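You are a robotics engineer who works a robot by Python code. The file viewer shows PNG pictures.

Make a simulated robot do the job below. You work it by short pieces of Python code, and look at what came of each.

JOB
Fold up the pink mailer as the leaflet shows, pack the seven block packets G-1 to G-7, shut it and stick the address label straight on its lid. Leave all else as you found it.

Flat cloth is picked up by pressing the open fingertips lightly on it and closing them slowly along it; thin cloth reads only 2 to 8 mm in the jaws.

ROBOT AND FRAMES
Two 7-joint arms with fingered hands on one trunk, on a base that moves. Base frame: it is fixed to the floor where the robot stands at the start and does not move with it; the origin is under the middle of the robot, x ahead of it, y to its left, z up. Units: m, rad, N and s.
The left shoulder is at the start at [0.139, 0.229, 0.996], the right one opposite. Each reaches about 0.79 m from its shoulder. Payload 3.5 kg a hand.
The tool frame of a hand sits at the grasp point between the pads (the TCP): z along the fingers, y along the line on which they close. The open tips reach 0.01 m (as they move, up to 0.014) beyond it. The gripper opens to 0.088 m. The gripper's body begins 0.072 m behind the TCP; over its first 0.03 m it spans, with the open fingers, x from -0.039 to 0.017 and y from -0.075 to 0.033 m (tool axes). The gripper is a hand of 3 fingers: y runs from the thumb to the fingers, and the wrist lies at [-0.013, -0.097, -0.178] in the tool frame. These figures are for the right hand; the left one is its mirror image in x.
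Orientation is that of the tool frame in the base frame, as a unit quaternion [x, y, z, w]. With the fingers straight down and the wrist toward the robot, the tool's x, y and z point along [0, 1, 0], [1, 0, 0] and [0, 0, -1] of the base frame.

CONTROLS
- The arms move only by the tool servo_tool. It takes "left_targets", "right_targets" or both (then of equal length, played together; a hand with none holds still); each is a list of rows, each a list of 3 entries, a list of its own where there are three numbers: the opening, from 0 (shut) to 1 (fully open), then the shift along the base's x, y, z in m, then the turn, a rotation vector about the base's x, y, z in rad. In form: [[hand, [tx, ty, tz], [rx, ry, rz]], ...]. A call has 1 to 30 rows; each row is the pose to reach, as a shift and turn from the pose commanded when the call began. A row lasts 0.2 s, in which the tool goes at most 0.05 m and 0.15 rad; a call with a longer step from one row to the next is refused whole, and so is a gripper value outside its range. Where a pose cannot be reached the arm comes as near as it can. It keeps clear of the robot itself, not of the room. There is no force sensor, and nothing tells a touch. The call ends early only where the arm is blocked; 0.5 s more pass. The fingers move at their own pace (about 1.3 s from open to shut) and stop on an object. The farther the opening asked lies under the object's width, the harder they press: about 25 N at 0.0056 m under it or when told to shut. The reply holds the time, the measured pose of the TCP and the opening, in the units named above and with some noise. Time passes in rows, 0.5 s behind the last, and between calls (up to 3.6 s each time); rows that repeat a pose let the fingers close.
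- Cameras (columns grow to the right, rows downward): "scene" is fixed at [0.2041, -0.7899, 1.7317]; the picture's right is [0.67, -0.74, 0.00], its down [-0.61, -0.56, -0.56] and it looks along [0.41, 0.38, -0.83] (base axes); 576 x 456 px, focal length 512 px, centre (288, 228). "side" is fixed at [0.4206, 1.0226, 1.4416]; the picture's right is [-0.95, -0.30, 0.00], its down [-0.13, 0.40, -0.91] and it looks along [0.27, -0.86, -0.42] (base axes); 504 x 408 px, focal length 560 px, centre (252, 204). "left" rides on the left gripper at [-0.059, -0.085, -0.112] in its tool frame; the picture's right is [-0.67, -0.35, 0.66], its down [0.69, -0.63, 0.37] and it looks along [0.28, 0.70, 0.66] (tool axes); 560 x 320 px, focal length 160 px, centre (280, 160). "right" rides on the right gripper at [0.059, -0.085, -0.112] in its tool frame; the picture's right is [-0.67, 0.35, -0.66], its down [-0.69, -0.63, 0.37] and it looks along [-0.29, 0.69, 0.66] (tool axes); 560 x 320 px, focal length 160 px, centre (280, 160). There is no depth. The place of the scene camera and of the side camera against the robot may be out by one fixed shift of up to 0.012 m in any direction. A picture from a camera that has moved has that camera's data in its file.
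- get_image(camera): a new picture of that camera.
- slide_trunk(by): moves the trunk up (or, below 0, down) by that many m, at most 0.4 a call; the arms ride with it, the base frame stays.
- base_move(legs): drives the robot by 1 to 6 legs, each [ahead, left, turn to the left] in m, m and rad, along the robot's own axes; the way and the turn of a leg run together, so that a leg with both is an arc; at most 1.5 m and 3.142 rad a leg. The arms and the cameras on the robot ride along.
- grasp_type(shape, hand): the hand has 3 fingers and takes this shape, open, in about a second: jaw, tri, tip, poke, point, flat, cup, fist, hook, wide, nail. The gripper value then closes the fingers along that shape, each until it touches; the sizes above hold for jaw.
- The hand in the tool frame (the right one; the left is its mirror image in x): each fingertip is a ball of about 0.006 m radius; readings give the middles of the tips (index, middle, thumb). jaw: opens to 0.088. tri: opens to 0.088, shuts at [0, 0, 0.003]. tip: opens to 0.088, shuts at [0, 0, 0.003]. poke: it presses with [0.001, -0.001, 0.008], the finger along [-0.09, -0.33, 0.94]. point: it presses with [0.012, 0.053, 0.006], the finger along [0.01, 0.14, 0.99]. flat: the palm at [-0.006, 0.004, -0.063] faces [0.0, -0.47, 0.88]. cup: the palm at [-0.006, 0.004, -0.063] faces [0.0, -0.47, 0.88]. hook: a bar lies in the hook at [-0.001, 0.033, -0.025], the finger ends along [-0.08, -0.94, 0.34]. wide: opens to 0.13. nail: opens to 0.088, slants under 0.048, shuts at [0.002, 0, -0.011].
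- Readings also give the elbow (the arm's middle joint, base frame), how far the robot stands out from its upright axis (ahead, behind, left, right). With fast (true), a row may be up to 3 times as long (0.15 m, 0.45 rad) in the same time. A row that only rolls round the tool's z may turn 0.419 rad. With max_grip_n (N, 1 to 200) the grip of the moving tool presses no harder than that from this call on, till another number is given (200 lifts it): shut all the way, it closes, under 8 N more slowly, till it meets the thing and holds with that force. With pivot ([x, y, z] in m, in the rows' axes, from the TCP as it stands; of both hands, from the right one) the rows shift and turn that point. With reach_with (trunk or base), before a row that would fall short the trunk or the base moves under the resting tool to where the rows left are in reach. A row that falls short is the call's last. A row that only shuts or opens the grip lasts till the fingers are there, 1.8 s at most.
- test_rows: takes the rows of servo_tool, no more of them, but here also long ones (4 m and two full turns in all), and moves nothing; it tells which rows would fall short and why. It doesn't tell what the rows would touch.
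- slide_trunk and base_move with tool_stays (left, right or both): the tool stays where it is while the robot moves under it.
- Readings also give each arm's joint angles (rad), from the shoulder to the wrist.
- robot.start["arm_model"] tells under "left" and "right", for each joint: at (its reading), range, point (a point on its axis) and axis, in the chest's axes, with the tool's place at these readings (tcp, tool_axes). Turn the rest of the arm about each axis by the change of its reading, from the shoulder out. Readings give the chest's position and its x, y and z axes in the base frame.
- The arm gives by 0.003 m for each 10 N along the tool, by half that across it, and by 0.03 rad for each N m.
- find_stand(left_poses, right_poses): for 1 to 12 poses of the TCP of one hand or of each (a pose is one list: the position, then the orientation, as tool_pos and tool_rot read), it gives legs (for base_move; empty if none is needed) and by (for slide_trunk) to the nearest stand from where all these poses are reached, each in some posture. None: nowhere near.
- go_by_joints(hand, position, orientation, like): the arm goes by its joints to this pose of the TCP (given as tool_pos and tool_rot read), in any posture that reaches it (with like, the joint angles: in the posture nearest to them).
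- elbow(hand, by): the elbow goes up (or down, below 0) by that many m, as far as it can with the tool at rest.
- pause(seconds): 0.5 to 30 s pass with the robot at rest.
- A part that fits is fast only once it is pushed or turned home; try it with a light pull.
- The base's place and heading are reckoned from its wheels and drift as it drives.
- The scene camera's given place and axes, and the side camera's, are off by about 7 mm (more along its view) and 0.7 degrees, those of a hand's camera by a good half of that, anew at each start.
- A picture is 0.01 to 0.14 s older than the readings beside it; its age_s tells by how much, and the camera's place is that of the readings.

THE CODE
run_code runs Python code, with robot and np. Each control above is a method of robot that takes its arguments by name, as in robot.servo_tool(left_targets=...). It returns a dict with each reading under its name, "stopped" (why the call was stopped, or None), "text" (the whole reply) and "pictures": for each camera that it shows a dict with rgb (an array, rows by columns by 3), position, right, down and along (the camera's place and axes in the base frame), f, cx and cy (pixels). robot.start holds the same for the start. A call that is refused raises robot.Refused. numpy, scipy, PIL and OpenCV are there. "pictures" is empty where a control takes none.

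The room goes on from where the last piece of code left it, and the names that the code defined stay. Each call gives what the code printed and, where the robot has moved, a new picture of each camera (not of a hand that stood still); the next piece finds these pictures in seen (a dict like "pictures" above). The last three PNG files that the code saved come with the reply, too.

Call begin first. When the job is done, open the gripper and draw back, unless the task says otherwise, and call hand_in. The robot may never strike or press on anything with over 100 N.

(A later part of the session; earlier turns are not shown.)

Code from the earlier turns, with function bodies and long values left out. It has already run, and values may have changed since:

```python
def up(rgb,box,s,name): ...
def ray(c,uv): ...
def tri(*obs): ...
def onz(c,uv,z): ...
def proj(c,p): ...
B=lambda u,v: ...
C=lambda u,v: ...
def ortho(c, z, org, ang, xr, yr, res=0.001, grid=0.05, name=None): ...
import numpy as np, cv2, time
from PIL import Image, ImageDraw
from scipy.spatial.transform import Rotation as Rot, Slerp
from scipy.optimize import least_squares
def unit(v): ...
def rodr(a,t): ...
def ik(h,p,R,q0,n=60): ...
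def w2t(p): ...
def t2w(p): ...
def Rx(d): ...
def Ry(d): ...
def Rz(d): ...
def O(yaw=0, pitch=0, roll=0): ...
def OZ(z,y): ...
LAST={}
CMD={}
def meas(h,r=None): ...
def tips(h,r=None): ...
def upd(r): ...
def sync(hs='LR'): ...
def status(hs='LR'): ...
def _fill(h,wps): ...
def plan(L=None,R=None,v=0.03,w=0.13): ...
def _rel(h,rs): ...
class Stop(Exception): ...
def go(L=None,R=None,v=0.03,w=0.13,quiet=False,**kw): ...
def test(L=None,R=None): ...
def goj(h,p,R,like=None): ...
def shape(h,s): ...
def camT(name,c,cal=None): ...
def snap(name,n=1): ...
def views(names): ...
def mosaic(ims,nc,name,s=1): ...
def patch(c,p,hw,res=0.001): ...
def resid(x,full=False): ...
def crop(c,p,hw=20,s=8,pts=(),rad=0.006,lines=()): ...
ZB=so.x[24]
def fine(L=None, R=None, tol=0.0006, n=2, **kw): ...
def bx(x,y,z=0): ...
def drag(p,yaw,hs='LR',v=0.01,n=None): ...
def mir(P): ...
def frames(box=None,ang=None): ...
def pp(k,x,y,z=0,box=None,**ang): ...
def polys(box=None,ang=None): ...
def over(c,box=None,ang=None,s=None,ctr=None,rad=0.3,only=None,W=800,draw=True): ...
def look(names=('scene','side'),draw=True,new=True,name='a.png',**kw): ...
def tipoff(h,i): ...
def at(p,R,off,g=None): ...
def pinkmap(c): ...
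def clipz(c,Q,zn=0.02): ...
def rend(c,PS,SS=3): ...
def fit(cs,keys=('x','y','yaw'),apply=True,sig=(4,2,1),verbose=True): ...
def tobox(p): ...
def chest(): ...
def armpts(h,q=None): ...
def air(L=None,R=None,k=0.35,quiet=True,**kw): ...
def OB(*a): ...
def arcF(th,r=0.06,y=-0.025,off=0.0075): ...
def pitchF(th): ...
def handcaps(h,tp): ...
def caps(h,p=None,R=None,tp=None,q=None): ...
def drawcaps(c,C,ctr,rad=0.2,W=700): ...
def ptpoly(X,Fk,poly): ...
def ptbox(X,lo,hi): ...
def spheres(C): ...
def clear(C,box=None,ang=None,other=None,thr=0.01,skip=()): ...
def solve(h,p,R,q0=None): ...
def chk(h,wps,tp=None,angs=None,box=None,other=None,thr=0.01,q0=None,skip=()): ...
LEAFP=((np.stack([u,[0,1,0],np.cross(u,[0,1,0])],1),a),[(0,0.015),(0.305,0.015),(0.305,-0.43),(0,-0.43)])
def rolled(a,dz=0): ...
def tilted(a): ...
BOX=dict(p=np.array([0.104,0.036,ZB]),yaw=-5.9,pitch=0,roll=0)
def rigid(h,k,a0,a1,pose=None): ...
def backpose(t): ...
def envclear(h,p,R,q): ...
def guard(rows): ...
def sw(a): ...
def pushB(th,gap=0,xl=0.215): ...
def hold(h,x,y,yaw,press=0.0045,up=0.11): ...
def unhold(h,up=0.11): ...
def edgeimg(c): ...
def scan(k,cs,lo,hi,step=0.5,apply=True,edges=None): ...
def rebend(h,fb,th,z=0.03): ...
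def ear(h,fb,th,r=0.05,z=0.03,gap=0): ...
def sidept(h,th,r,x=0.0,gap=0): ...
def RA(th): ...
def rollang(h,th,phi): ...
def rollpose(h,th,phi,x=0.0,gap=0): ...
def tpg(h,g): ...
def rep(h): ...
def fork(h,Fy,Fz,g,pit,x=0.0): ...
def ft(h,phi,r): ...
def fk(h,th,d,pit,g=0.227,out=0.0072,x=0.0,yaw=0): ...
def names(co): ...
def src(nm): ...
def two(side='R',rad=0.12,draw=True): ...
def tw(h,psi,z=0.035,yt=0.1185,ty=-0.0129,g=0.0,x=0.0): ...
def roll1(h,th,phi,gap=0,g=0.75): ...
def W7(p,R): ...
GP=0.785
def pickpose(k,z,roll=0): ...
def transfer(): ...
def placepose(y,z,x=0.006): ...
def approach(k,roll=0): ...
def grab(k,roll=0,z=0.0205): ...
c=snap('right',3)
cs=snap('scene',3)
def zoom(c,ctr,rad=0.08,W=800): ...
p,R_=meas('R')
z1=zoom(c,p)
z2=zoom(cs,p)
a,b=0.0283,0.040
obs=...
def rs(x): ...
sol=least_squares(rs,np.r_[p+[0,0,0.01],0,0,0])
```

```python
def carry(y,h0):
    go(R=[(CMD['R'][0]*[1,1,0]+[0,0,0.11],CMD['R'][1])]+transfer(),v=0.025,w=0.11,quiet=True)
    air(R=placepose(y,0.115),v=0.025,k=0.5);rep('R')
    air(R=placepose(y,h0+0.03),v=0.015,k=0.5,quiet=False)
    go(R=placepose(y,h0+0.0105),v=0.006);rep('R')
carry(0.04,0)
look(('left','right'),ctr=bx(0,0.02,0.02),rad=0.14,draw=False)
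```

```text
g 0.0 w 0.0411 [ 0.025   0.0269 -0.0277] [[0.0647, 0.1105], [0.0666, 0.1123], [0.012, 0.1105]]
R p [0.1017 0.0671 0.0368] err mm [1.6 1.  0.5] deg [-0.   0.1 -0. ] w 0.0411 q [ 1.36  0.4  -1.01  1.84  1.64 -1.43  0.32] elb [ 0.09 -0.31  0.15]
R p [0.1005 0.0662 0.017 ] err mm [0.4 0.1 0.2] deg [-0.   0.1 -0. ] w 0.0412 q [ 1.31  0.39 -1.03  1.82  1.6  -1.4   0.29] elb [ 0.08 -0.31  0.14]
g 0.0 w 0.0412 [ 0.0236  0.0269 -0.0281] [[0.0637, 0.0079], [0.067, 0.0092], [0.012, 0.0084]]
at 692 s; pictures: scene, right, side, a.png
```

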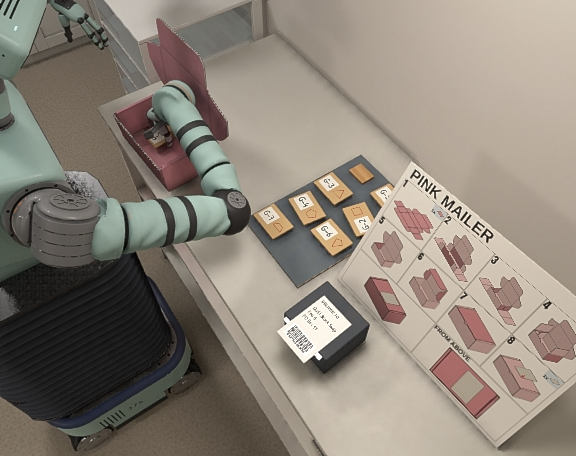

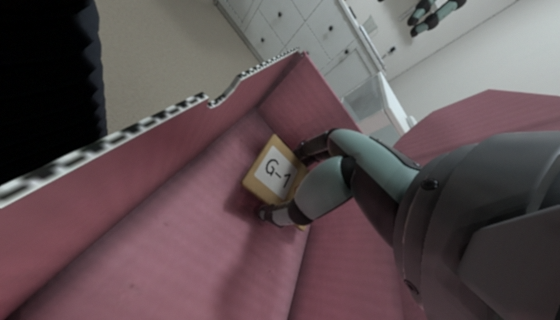

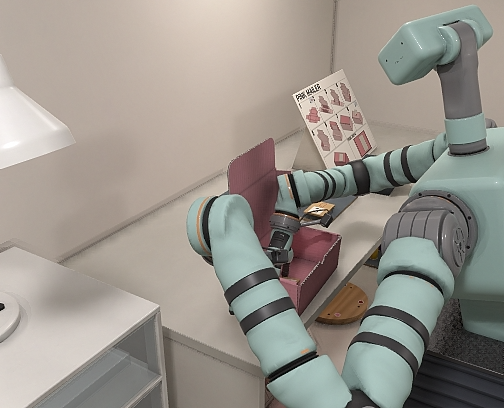

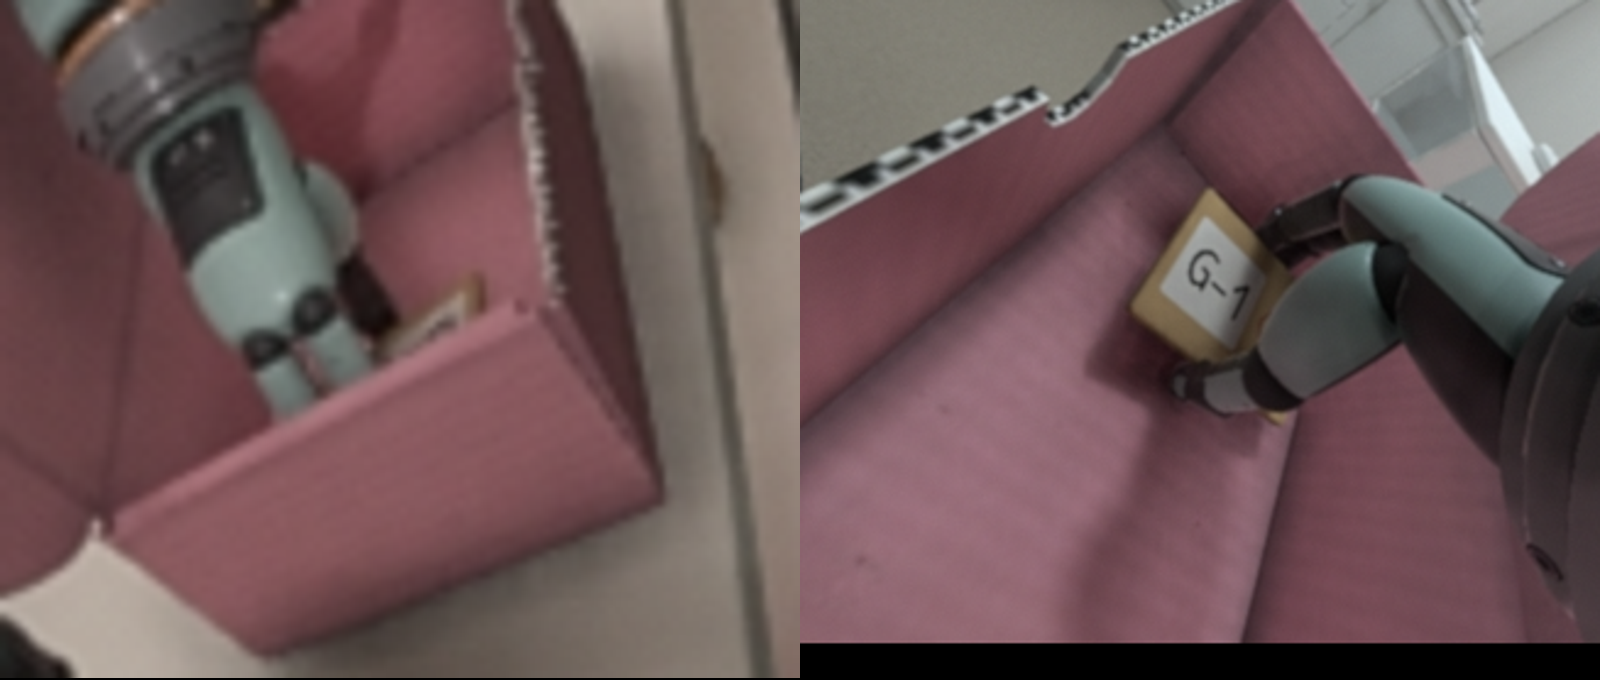

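```python
def release(y):
    p,R_,_=CMD['R']
    go(R=[(p,R_,g) for g in (0.52,0.56,0.6,0.64,0.68,0.72,0.76,0.76)],quiet=True);rep('R')
    go(R=[(p+[0,0,0.02],R_)],v=0.007,quiet=True)
    go(R=placepose(y,0.115),v=0.02,quiet=True)
def inbox(z=0.004,name=None,cams=('right',)):
    return [ortho(snap(n,2),ZB+z,BOX['p'],np.radians(BOX['yaw']),(-0.09,0.09),(-0.13,0.13),res=0.0004,grid=0.02) for n in cams]
release(0.04)
mosaic(inbox(cams=('right','scene')),2,'a.png')
```

```text
g 0.76 w 0.0642 [ 0.0389  0.0386 -0.0399] [[0.079, 0.0085], [0.0787, 0.0079], [0.0002, 0.0091]]
at 699 s; pictures: scene, right, side, a.png
```

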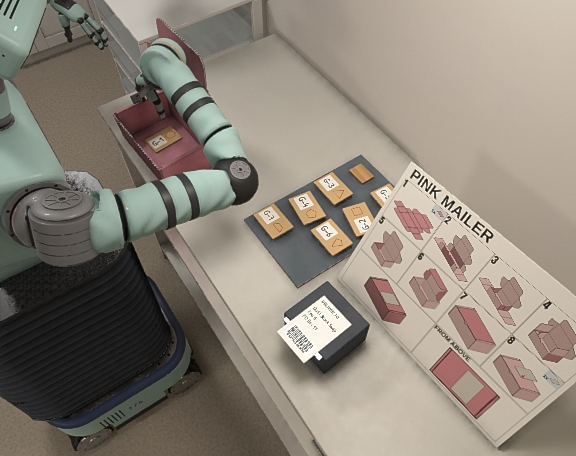

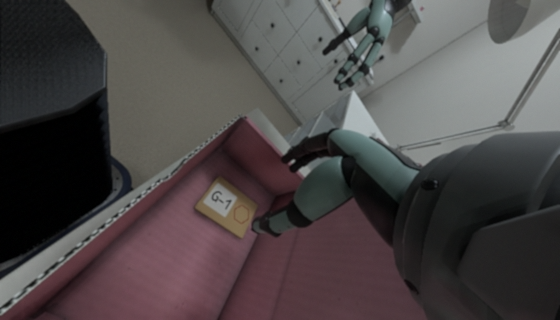

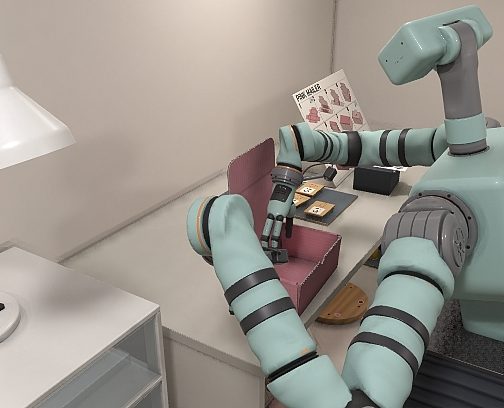

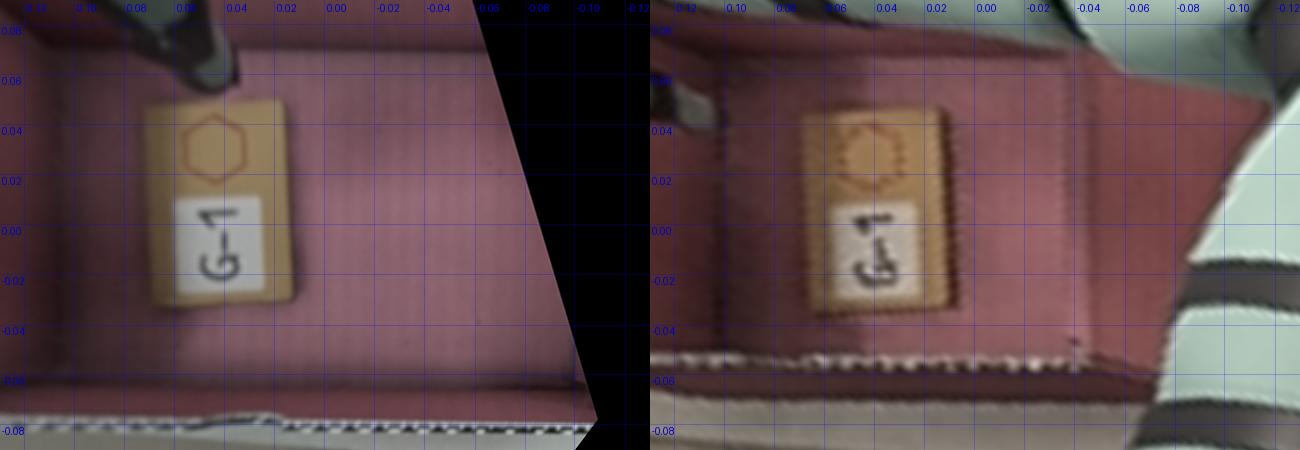

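```python
def back():
    go(R=[w+(GP,) for w in transfer()[::-1]],v=0.035,w=0.14,quiet=True)
def approach(k,roll=0,z=0.0245):
    air(R=[pickpose(k,0.10,roll)+(GP,)],k=0.0,w=0.14)
    air(R=pickpose(k,0.045,roll)+(GP,),k=0.6)
    air(R=pickpose(k,0.040,roll)+(GP,),k=0.5)
    go(R=pickpose(k,z,roll)+(GP,),v=0.006)
    print(tips('R').round(4))
def grab(k,roll=0,z=0.0245,N=5):
    w=pickpose(k,z,roll)
    go(R=[w+(0.0,)]*3,max_grip_n=N);rep('R')
    go(R=[pickpose(k,0.032,roll),pickpose(k,0.045,roll)],v=0.006,quiet=True)
    go(R=pickpose(k,0.08,roll),v=0.015,quiet=True);rep('R')
def held():
    p=meas('R')[0];mosaic([zoom(snap('right',1),p,0.09,600)[0],zoom(snap('scene',1),p,0.12,600)[0]],2,'a.png')
back();approach('2');grab('2');held()
```

```text
R p [ 0.3554 -0.4122  0.0243] err mm [-1.1  1.9 -0.2] deg [-0.2 -0.   0.1] w 0.066 q [ 1.07  1.18 -0.74  1.53  1.26 -1.33  1.22] elb [-0.01 -0.53  0.21]
[[ 0.3954 -0.4159  0.0218]
 [ 0.3932 -0.4306  0.0214]
 [ 0.3157 -0.4033  0.0222]]
R p [ 0.3553 -0.4123  0.0245] err mm [-1.1  1.8 -0. ] deg [-0.2 -0.   0.1] w 0.0514 q [ 1.07  1.18 -0.74  1.53  1.26 -1.33  1.22] elb [-0.01 -0.52  0.21]
g 0.0 w 0.0514 [ 0.0314  0.0321 -0.0327] [[-0.4615, 0.0154], [-0.4748, 0.0161], [-0.4463, 0.0166]]
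g 0.0 w 0.0514 [ 0.0314  0.0321 -0.0327] [[-0.4643, 0.0708], [-0.4776, 0.0715], [-0.4492, 0.072]]
at 711 s; pictures: scene, right, side, a.png
```

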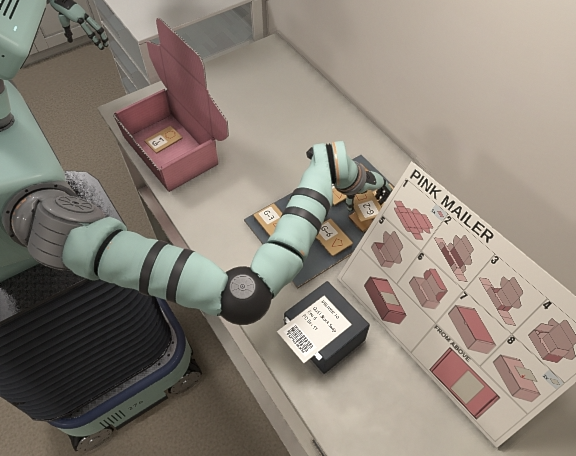

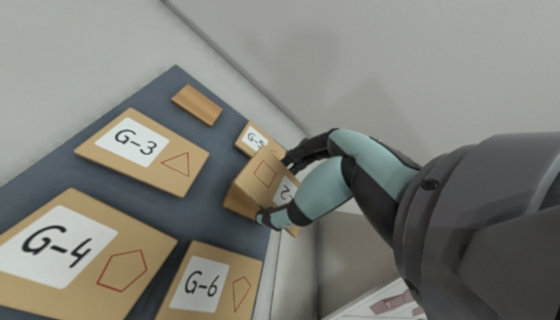

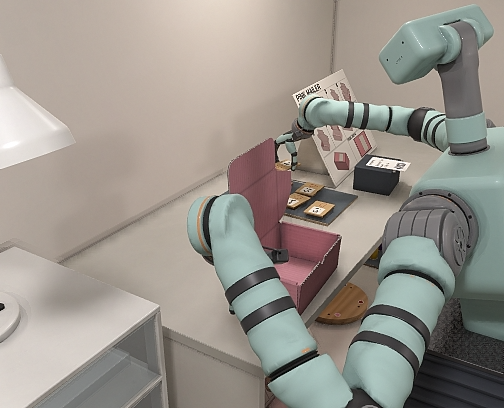

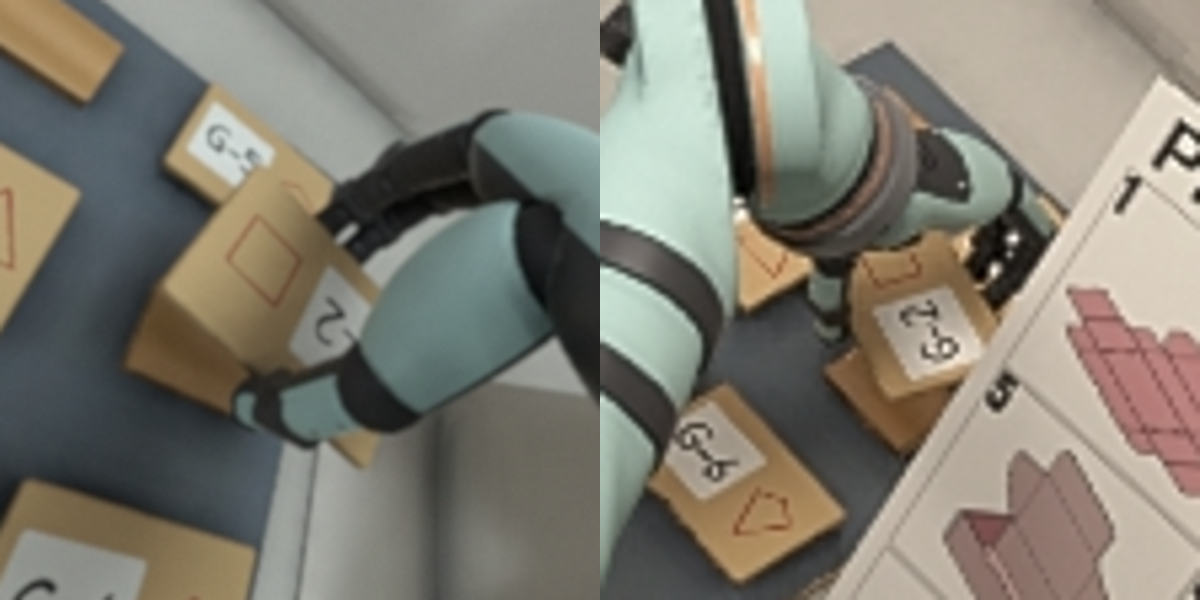

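```python
def held(tilt=0,dz=0.001):
    p,R_=meas('R');ims=[]
    Q=np.array([p+R_@(np.array([-0.002,0,dz])+Ry(tilt)@[sx*0.04,sy*0.0283,0]) for sx,sy in ((1,-1),(1,1),(-1,1),(-1,-1),(1,-1))])
    for n,rad in (('right',0.09),('scene',0.1),('side',0.1)):
        im,f1,f2=zoom(snap(n,1),p,rad,600);ImageDraw.Draw(im).line([tuple(x) for x in f2(Q)],fill=(0,255,255));ims.append(im)
    mosaic(ims,3,'a.png')
held()
```

```text
at 711 s; pictures: a.png
```

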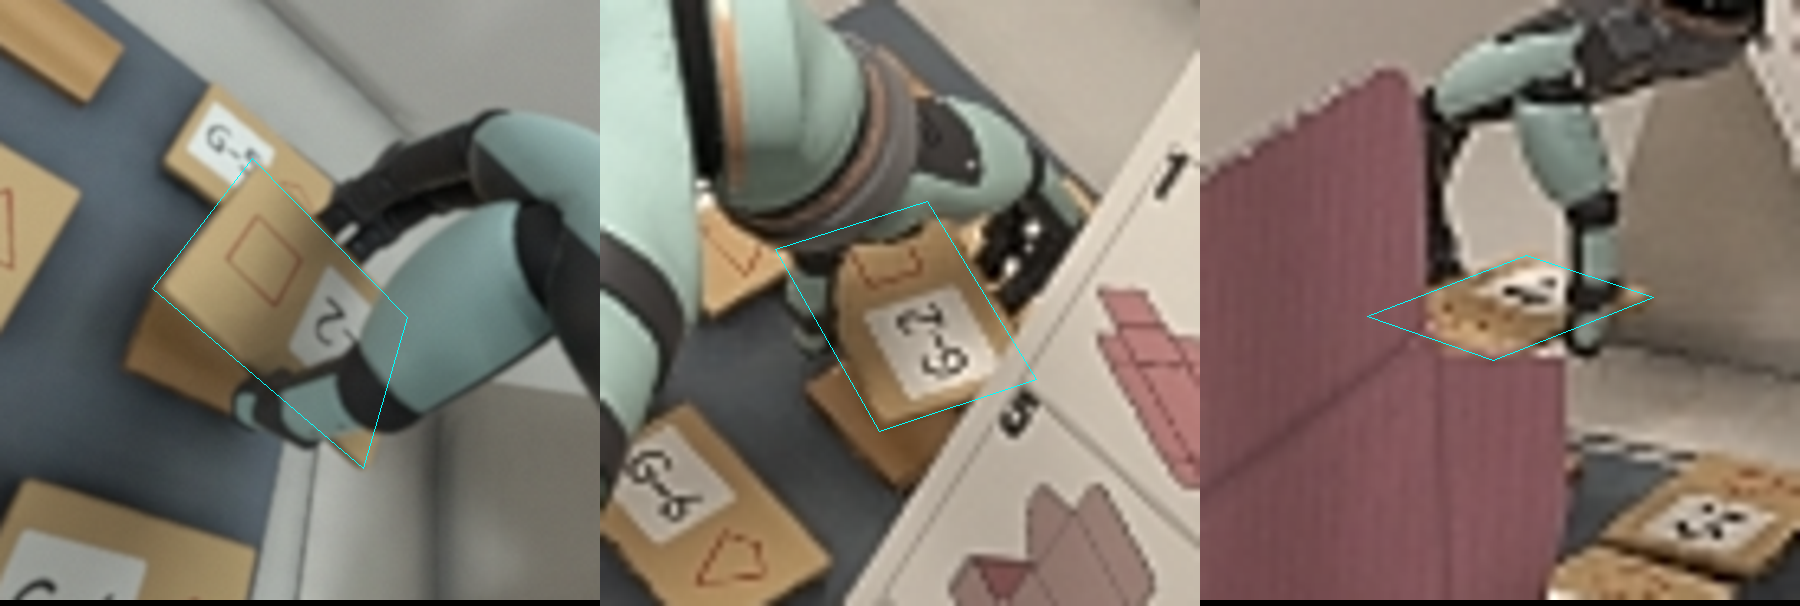

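```python
def release(y):
    p,R_,_=CMD['R']
    go(R=[(p,R_,g) for g in (0.64,0.68,0.72,0.76,0.76)],quiet=True);rep('R')
    go(R=[(p+[0,0,0.02],R_)],v=0.007,quiet=True)
    go(R=placepose(y,0.115),v=0.02,quiet=True)
carry(-0.04,0);release(-0.04)
mosaic(inbox(cams=('right','scene')),2,'b.png')
back();approach('3');grab('3');held()
```

```text
g 0.0 w 0.0518 [ 0.0314  0.0321 -0.0332] [[-0.0074, 0.1127], [-0.0067, 0.1132], [-0.072, 0.1124]]
R p [ 0.1058 -0.0123  0.0362] err mm [-0.6  1.4 -0.1] deg [ 0.4 -0.1  0.1] w 0.0518 q [ 1.23  0.62 -0.92  2.02  1.73 -1.46  0.24] elb [ 0.07 -0.38  0.14]
R p [ 0.1064 -0.0141  0.0165] err mm [ 0.  -0.4 -0.3] deg [0.3 0.1 0.1] w 0.0518 q [ 1.18  0.61 -0.93  2.    1.69 -1.44  0.2 ] elb [ 0.06 -0.38  0.13]
g 0.0 w 0.0518 [ 0.0314  0.0321 -0.0332] [[-0.009, 0.0076], [-0.0083, 0.0082], [-0.0736, 0.0066]]
g 0.76 w 0.0676 [ 0.0387  0.0405 -0.0402] [[-0.0018, 0.0068], [0.0, 0.0077], [-0.0807, 0.0066]]
R p [ 0.3577 -0.3091  0.0247] err mm [0.7 0.4 0.2] deg [0.2 0.  0.2] w 0.0692 q [ 1.16  1.04 -0.8   1.6   1.26 -1.37  1.18] elb [ 0.02 -0.49  0.19]
[[ 0.3977 -0.3034  0.0219]
 [ 0.3984 -0.3172  0.0218]
 [ 0.3169 -0.3098  0.0221]]
R p [ 0.3577 -0.3091  0.0249] err mm [0.7 0.4 0.4] deg [0.2 0.  0.2] w 0.0522 q [ 1.16  1.04 -0.8   1.6   1.26 -1.37  1.18] elb [ 0.02 -0.49  0.19]
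g 0.0 w 0.0522 [ 0.0317  0.0311 -0.0343] [[-0.3513, 0.0151], [-0.3657, 0.015], [-0.3523, 0.0161]]
g 0.0 w 0.0523 [ 0.0317  0.0308 -0.0333] [[-0.3514, 0.0702], [-0.3651, 0.0708], [-0.3513, 0.071]]
at 738 s; pictures: scene, right, side, b.png, a.png
```

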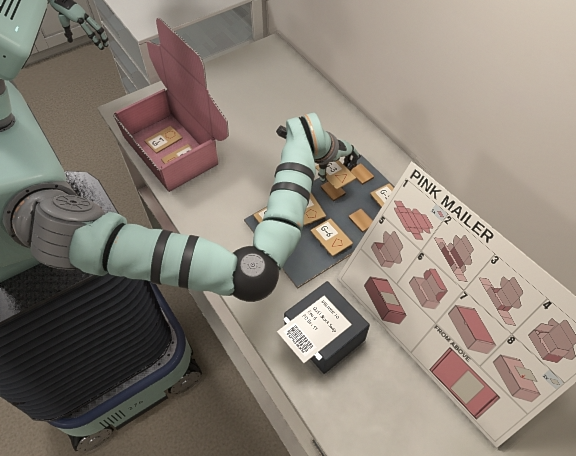

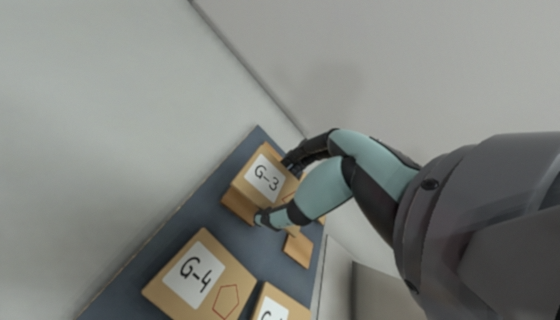

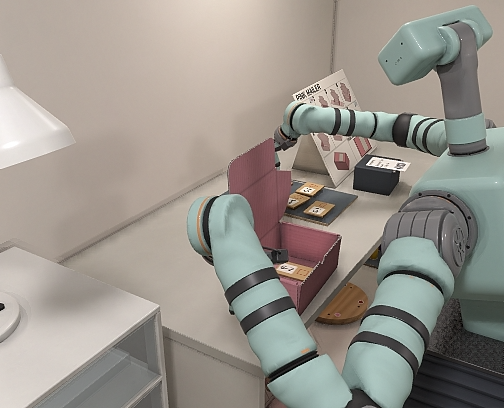

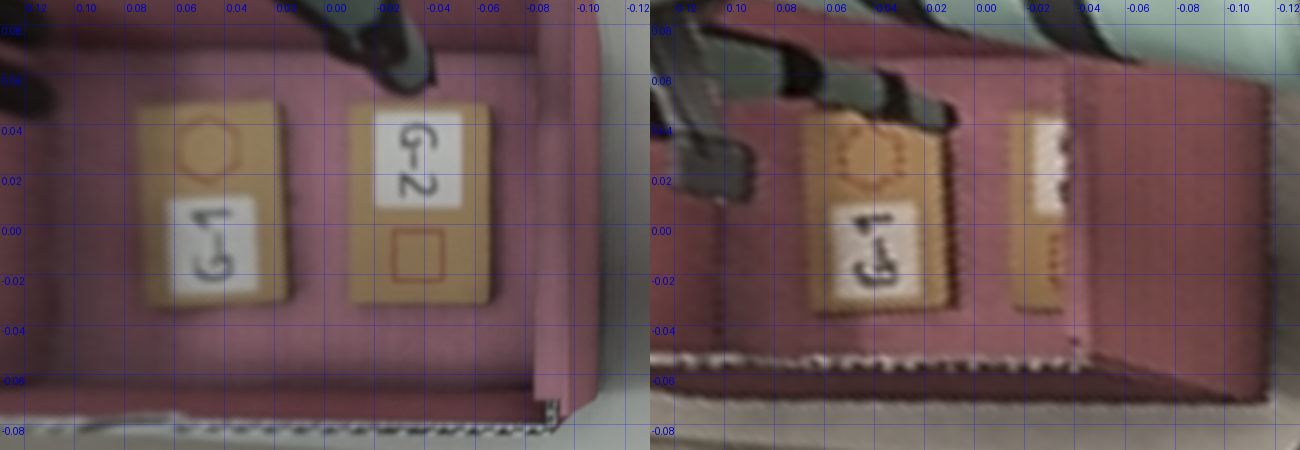

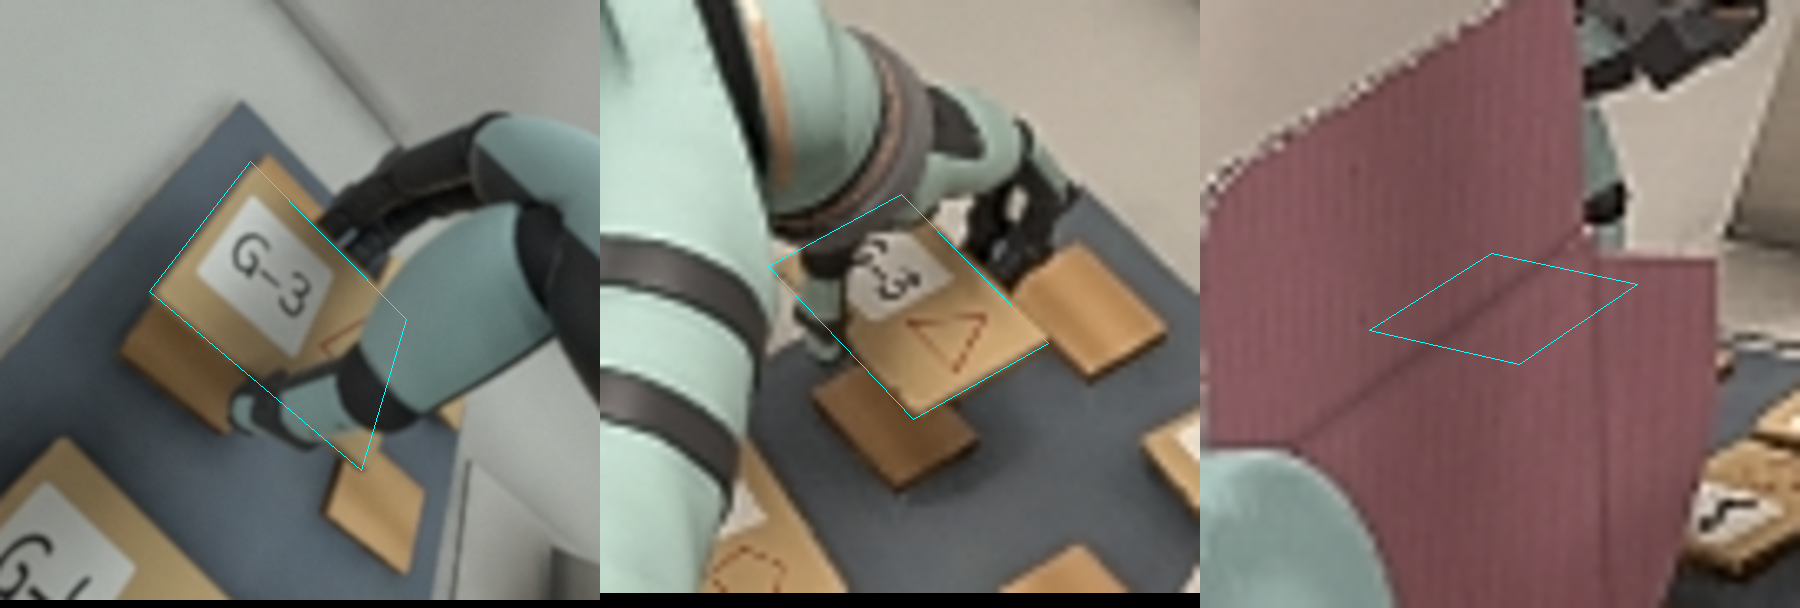

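```python
carry(0.042,0.003);release(0.042)
mosaic(inbox(0.008,cams=('right','scene')),2,'b.png')
back();approach('4');grab('4');held()
```

```text
g 0.0 w 0.0523 [ 0.0308  0.0312 -0.0345] [[0.0733, 0.1142], [0.0736, 0.1131], [0.008, 0.1144]]
R p [0.0986 0.0676 0.0368] err mm [-1.4 -0.4 -2.5] deg [-0.   0.1 -0.2] w 0.0524 q [ 1.37  0.4  -1.02  1.85  1.64 -1.41  0.34] elb [ 0.09 -0.31  0.15]
R p [0.0984 0.0683 0.0207] err mm [-1.5  0.2  0.9] deg [-0.   0.2  0.2] w 0.0524 q [ 1.32  0.39 -1.03  1.82  1.61 -1.4   0.29] elb [ 0.09 -0.31  0.14]
g 0.0 w 0.0524 [ 0.03    0.0314 -0.0335] [[0.0723, 0.0103], [0.0738, 0.0106], [0.0089, 0.0124]]
g 0.76 w 0.0681 [ 0.0394  0.0388 -0.0404] [[0.0816, 0.0095], [0.0811, 0.0122], [0.0019, 0.0111]]
R p [ 0.2728 -0.3232  0.0241] err mm [-1.5 -2.2 -0.4] deg [0.3 0.  0.1] w 0.0704 q [ 1.03  1.25 -0.82  1.99  1.23 -1.48  1.57] elb [-0.02 -0.53  0.21]
[[ 0.3143 -0.322   0.02  ]
 [ 0.3111 -0.3379  0.0207]
 [ 0.232  -0.318   0.021 ]]
R p [ 0.2725 -0.3231  0.0243] err mm [-1.7 -2.1 -0.2] deg [0.3 0.  0.1] w 0.0533 q [ 1.03  1.25 -0.82  1.99  1.23 -1.48  1.57] elb [-0.02 -0.53  0.21]
g 0.0 w 0.0533 [ 0.0308  0.0307 -0.0345] [[-0.3626, 0.0142], [-0.3765, 0.0152], [-0.3545, 0.015]]
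g 0.0 w 0.0532 [ 0.0308  0.0312 -0.0345] [[-0.3607, 0.0688], [-0.3744, 0.068], [-0.3527, 0.0696]]
at 764 s; pictures: scene, right, side, b.png, a.png
```

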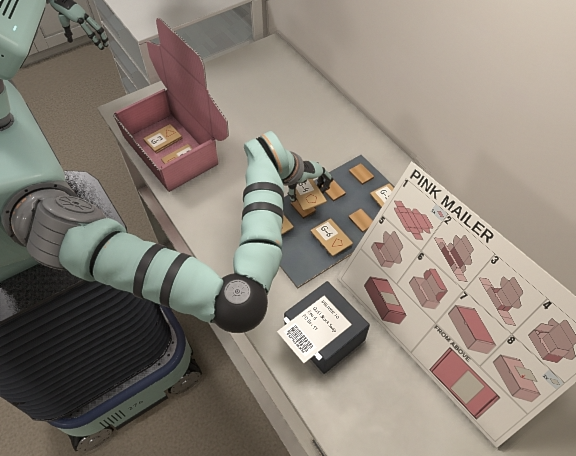

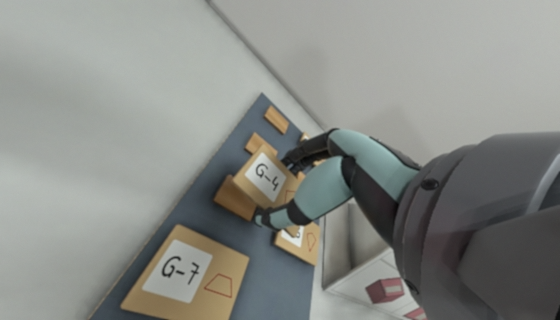

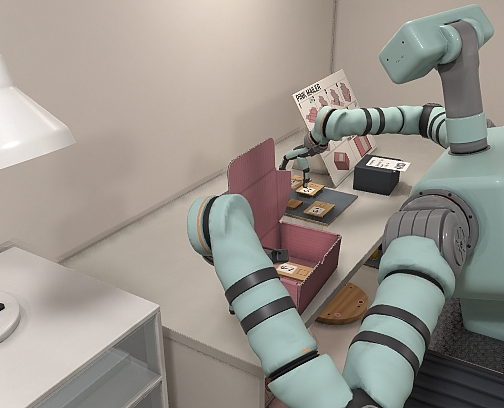

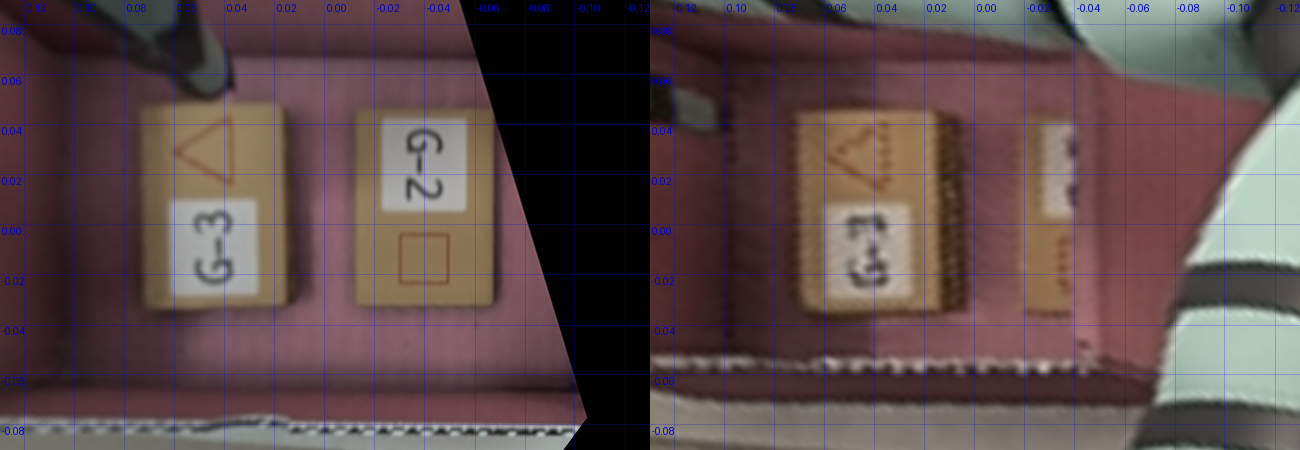

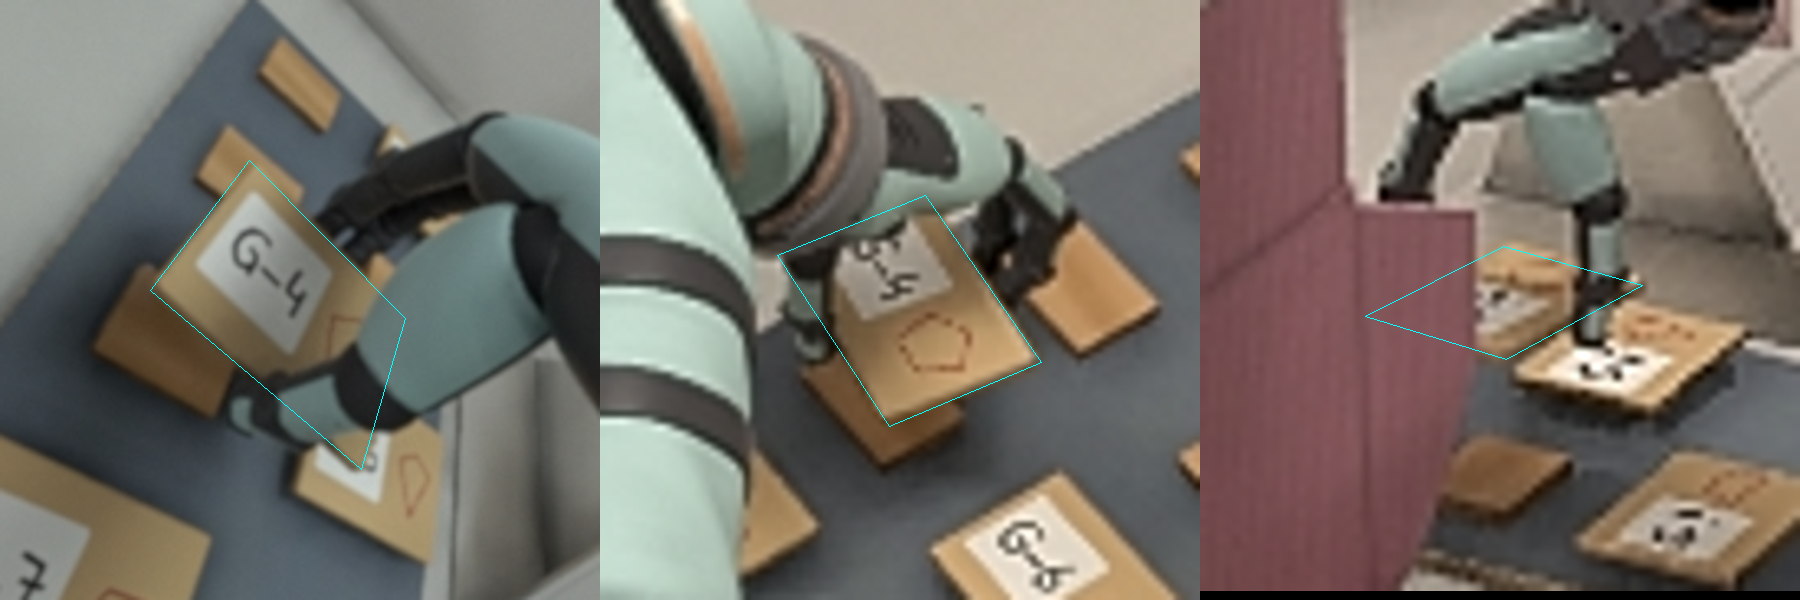

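```python
carry(-0.04,0.003);release(-0.04)
mosaic(inbox(0.008,cams=('right','scene')),2,'b.png')
back()
air(R=(np.array([0.40,-0.34,0.08]),O(0,0,-4),GP),quiet=False)
R0,t0=LEAFP[0];Q=np.array([t0+R0@[x,y,0] for x,y in LEAFP[1]]);print(Q)
ims=[]
for n in ('scene','side','right'):
    c=snap(n);im=Image.fromarray(c['rgb']).resize((c['rgb'].shape[1]*3//2,c['rgb'].shape[0]*3//2));d=ImageDraw.Draw(im)
    for a,b in zip(Q,np.roll(Q,-1,0)):
        X=np.linspace(a,b,30);X=X[(X-c['position'])@c['along']>0.03]
        if len(X)>1: d.line([tuple(x) for x in proj(c,X)*1.5],fill=(0,255,255))
    ims.append(im)
mosaic(ims,2,'a.png')
chk('R',[pickpose('5',0.1,-4),pickpose('5',0.045,-4),pickpose('5',0.0245,-4)],tp=tpg('R',GP),thr=0.05,skip=('mat','table'))
```

```text
g 0.0 w 0.0532 [ 0.0308  0.0312 -0.0345] [[-0.0104, 0.108], [-0.01, 0.1073], [-0.0757, 0.1091]]
R p [ 0.1049 -0.0126  0.0402] err mm [-1.5  1.1  0.9] deg [ 0.2  0.  -0. ] w 0.0532 q [ 1.26  0.64 -0.94  2.02  1.73 -1.44  0.25] elb [ 0.08 -0.38  0.15]
R p [ 0.1071 -0.0145  0.0189] err mm [ 0.7 -0.9 -0.9] deg [ 0.2  0.  -0. ] w 0.0532 q [ 1.21  0.62 -0.94  2.01  1.69 -1.43  0.21] elb [ 0.07 -0.38  0.13]
g 0.0 w 0.0532 [ 0.0308  0.0312 -0.0342] [[-0.0101, 0.0089], [-0.0097, 0.0082], [-0.0751, 0.0095]]
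g 0.76 w 0.0684 [ 0.039   0.0396 -0.04  ] [[-0.0019, 0.0082], [-0.0013, 0.0085], [-0.0809, 0.009]]
R p [ 0.3992 -0.3399  0.0799] err mm [-0.8  0.1 -0.1] deg [-0.2 -0.   0.1] w 0.0701 q [ 1.32  1.02 -0.81  1.39  1.35 -1.44  1.02] elb [ 0.05 -0.47  0.22]
[[ 0.2301 -0.485   0.005 ]
 [ 0.3783 -0.485   0.2716]
 [ 0.3783 -0.93    0.2716]
 [ 0.2301 -0.93    0.005 ]]
0  [ 1.4  1.  -0.8  1.   1.4 -1.3  0.7] leaflet/wrist 32
1  [ 1.3  0.9 -0.8  1.   1.3 -1.2  0.7] leaflet/wrist 32
2  [ 1.3  0.9 -0.8  0.9  1.3 -1.2  0.7] leaflet/fore 31
at 784 s; pictures: scene, right, side, b.png, a.png
```

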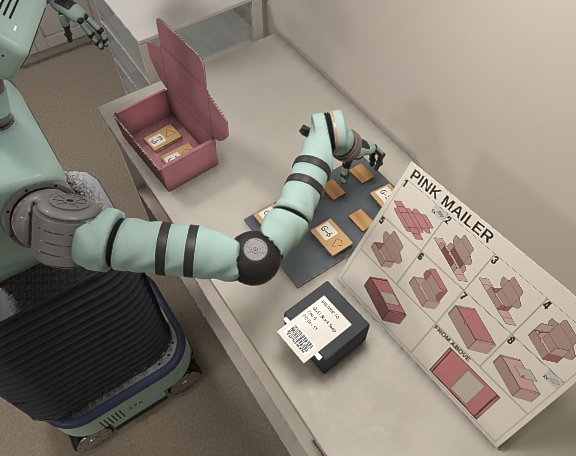

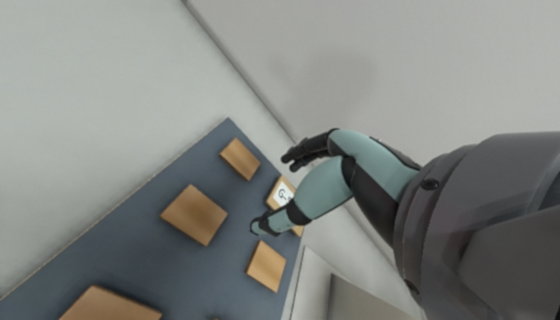

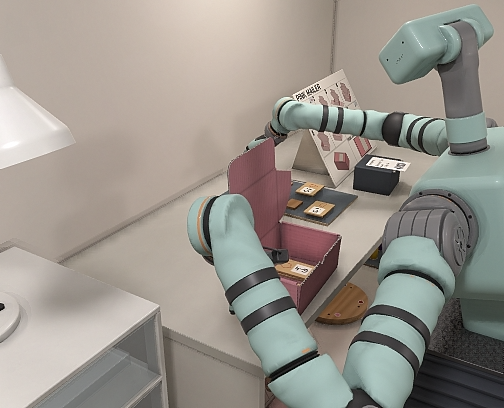

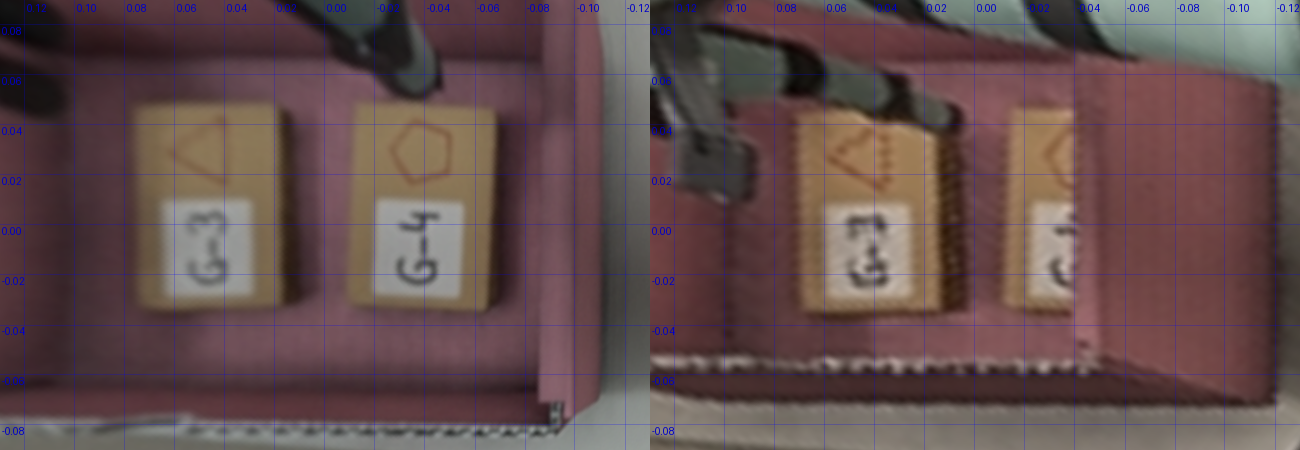

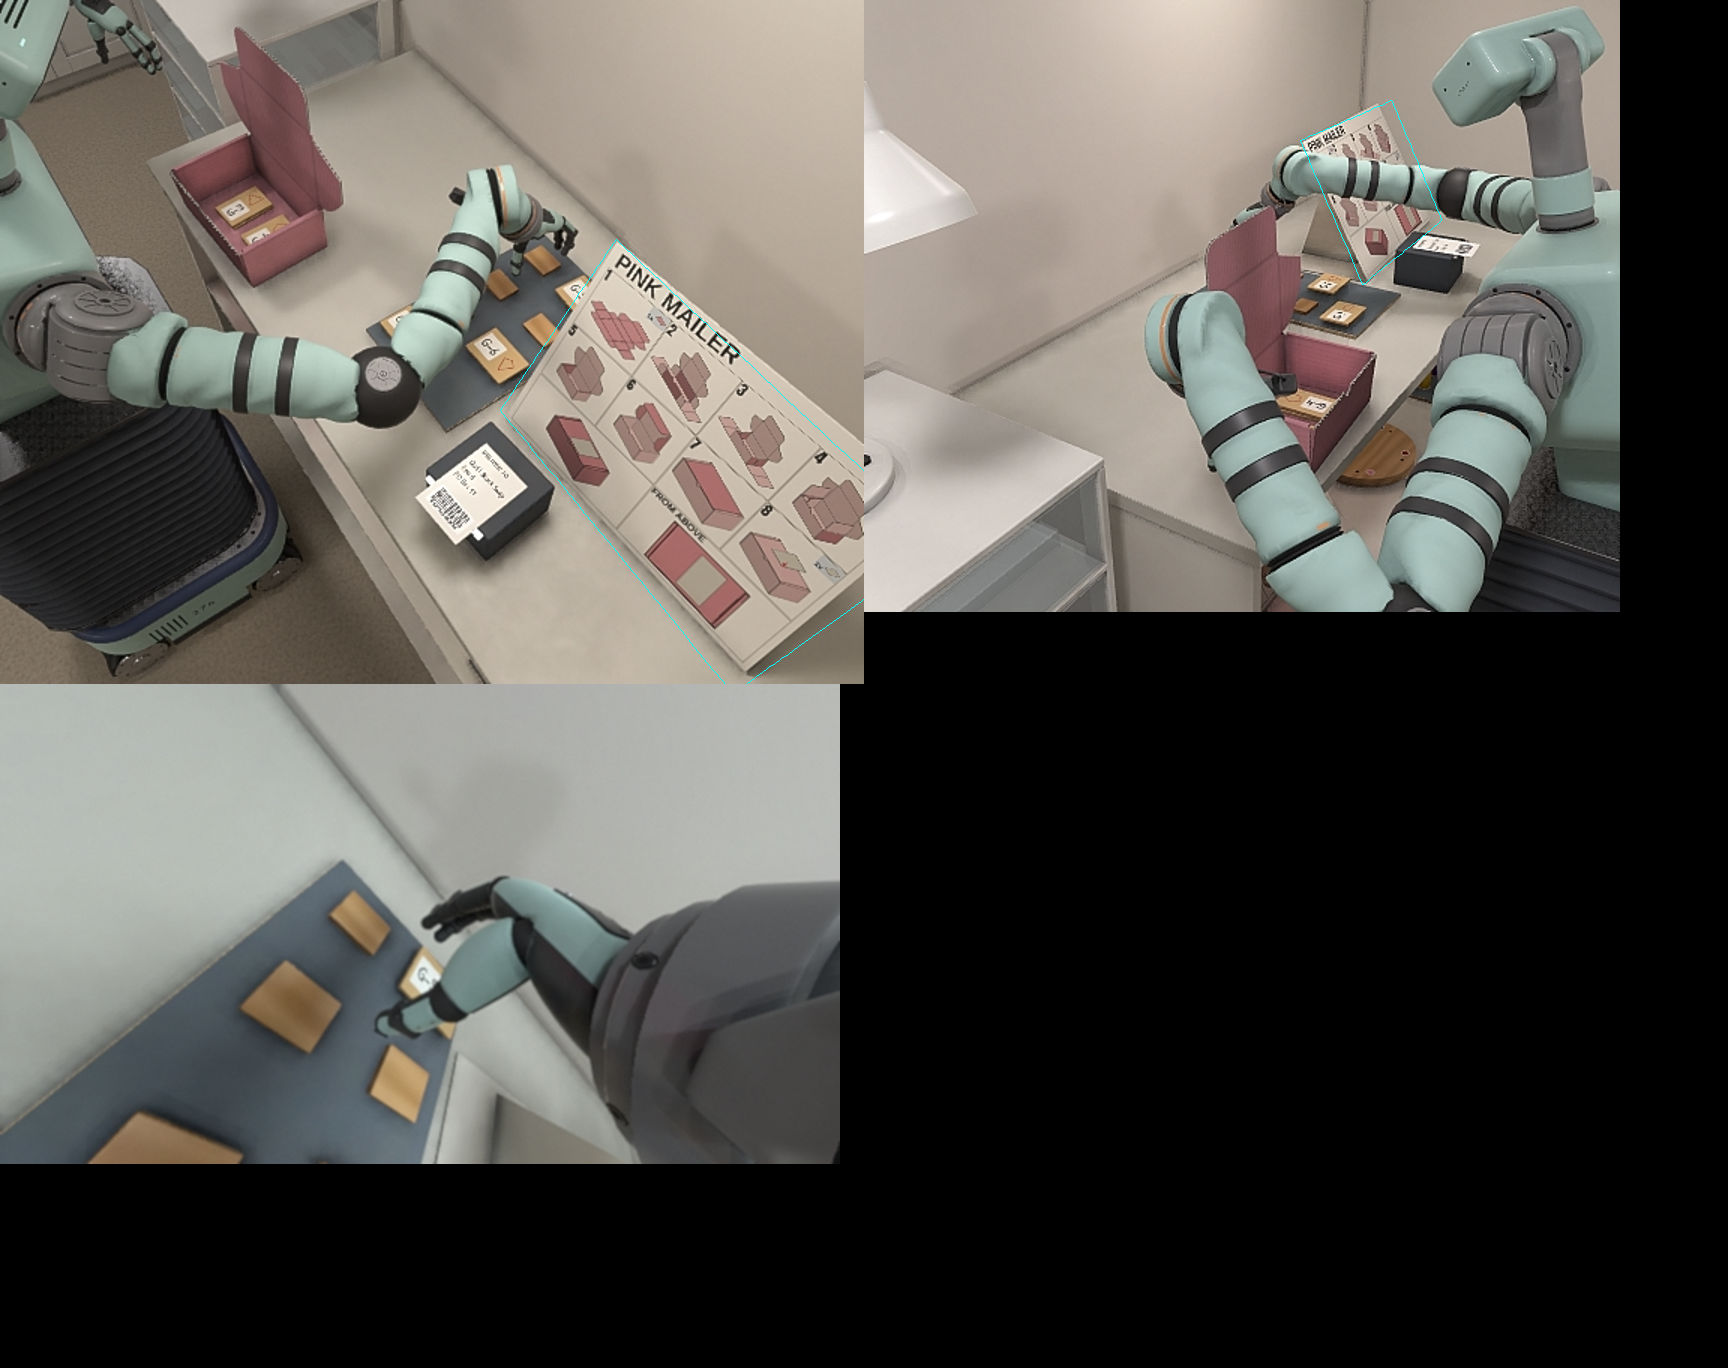

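```python
approach('5',roll=-4);grab('5',roll=-4);held()
```

```text
R p [ 0.4422 -0.4092  0.0257] err mm [-1.   0.3  1.3] deg [-0.1 -0.3  0.1] w 0.0701 q [ 1.3   0.92 -0.78  0.99  1.28 -1.19  0.7 ] elb [ 0.06 -0.45  0.2 ]
[[ 0.482  -0.4062  0.0216]
 [ 0.4812 -0.4224  0.0225]
 [ 0.4015 -0.4076  0.0219]]
R p [ 0.4421 -0.4093  0.0256] err mm [-1.   0.2  1.2] deg [-0.1 -0.3  0.1] w 0.0537 q [ 1.3   0.92 -0.78  0.99  1.28 -1.19  0.7 ] elb [ 0.06 -0.45  0.2 ]
g 0.0 w 0.0537 [ 0.0308  0.0317 -0.0334] [[-0.4601, 0.0147], [-0.4744, 0.0175], [-0.4575, 0.0167]]
g 0.0 w 0.0535 [ 0.0308  0.0311 -0.0334] [[-0.4595, 0.0697], [-0.4737, 0.072], [-0.4569, 0.0717]]
at 792 s; pictures: scene, right, side, a.png
```

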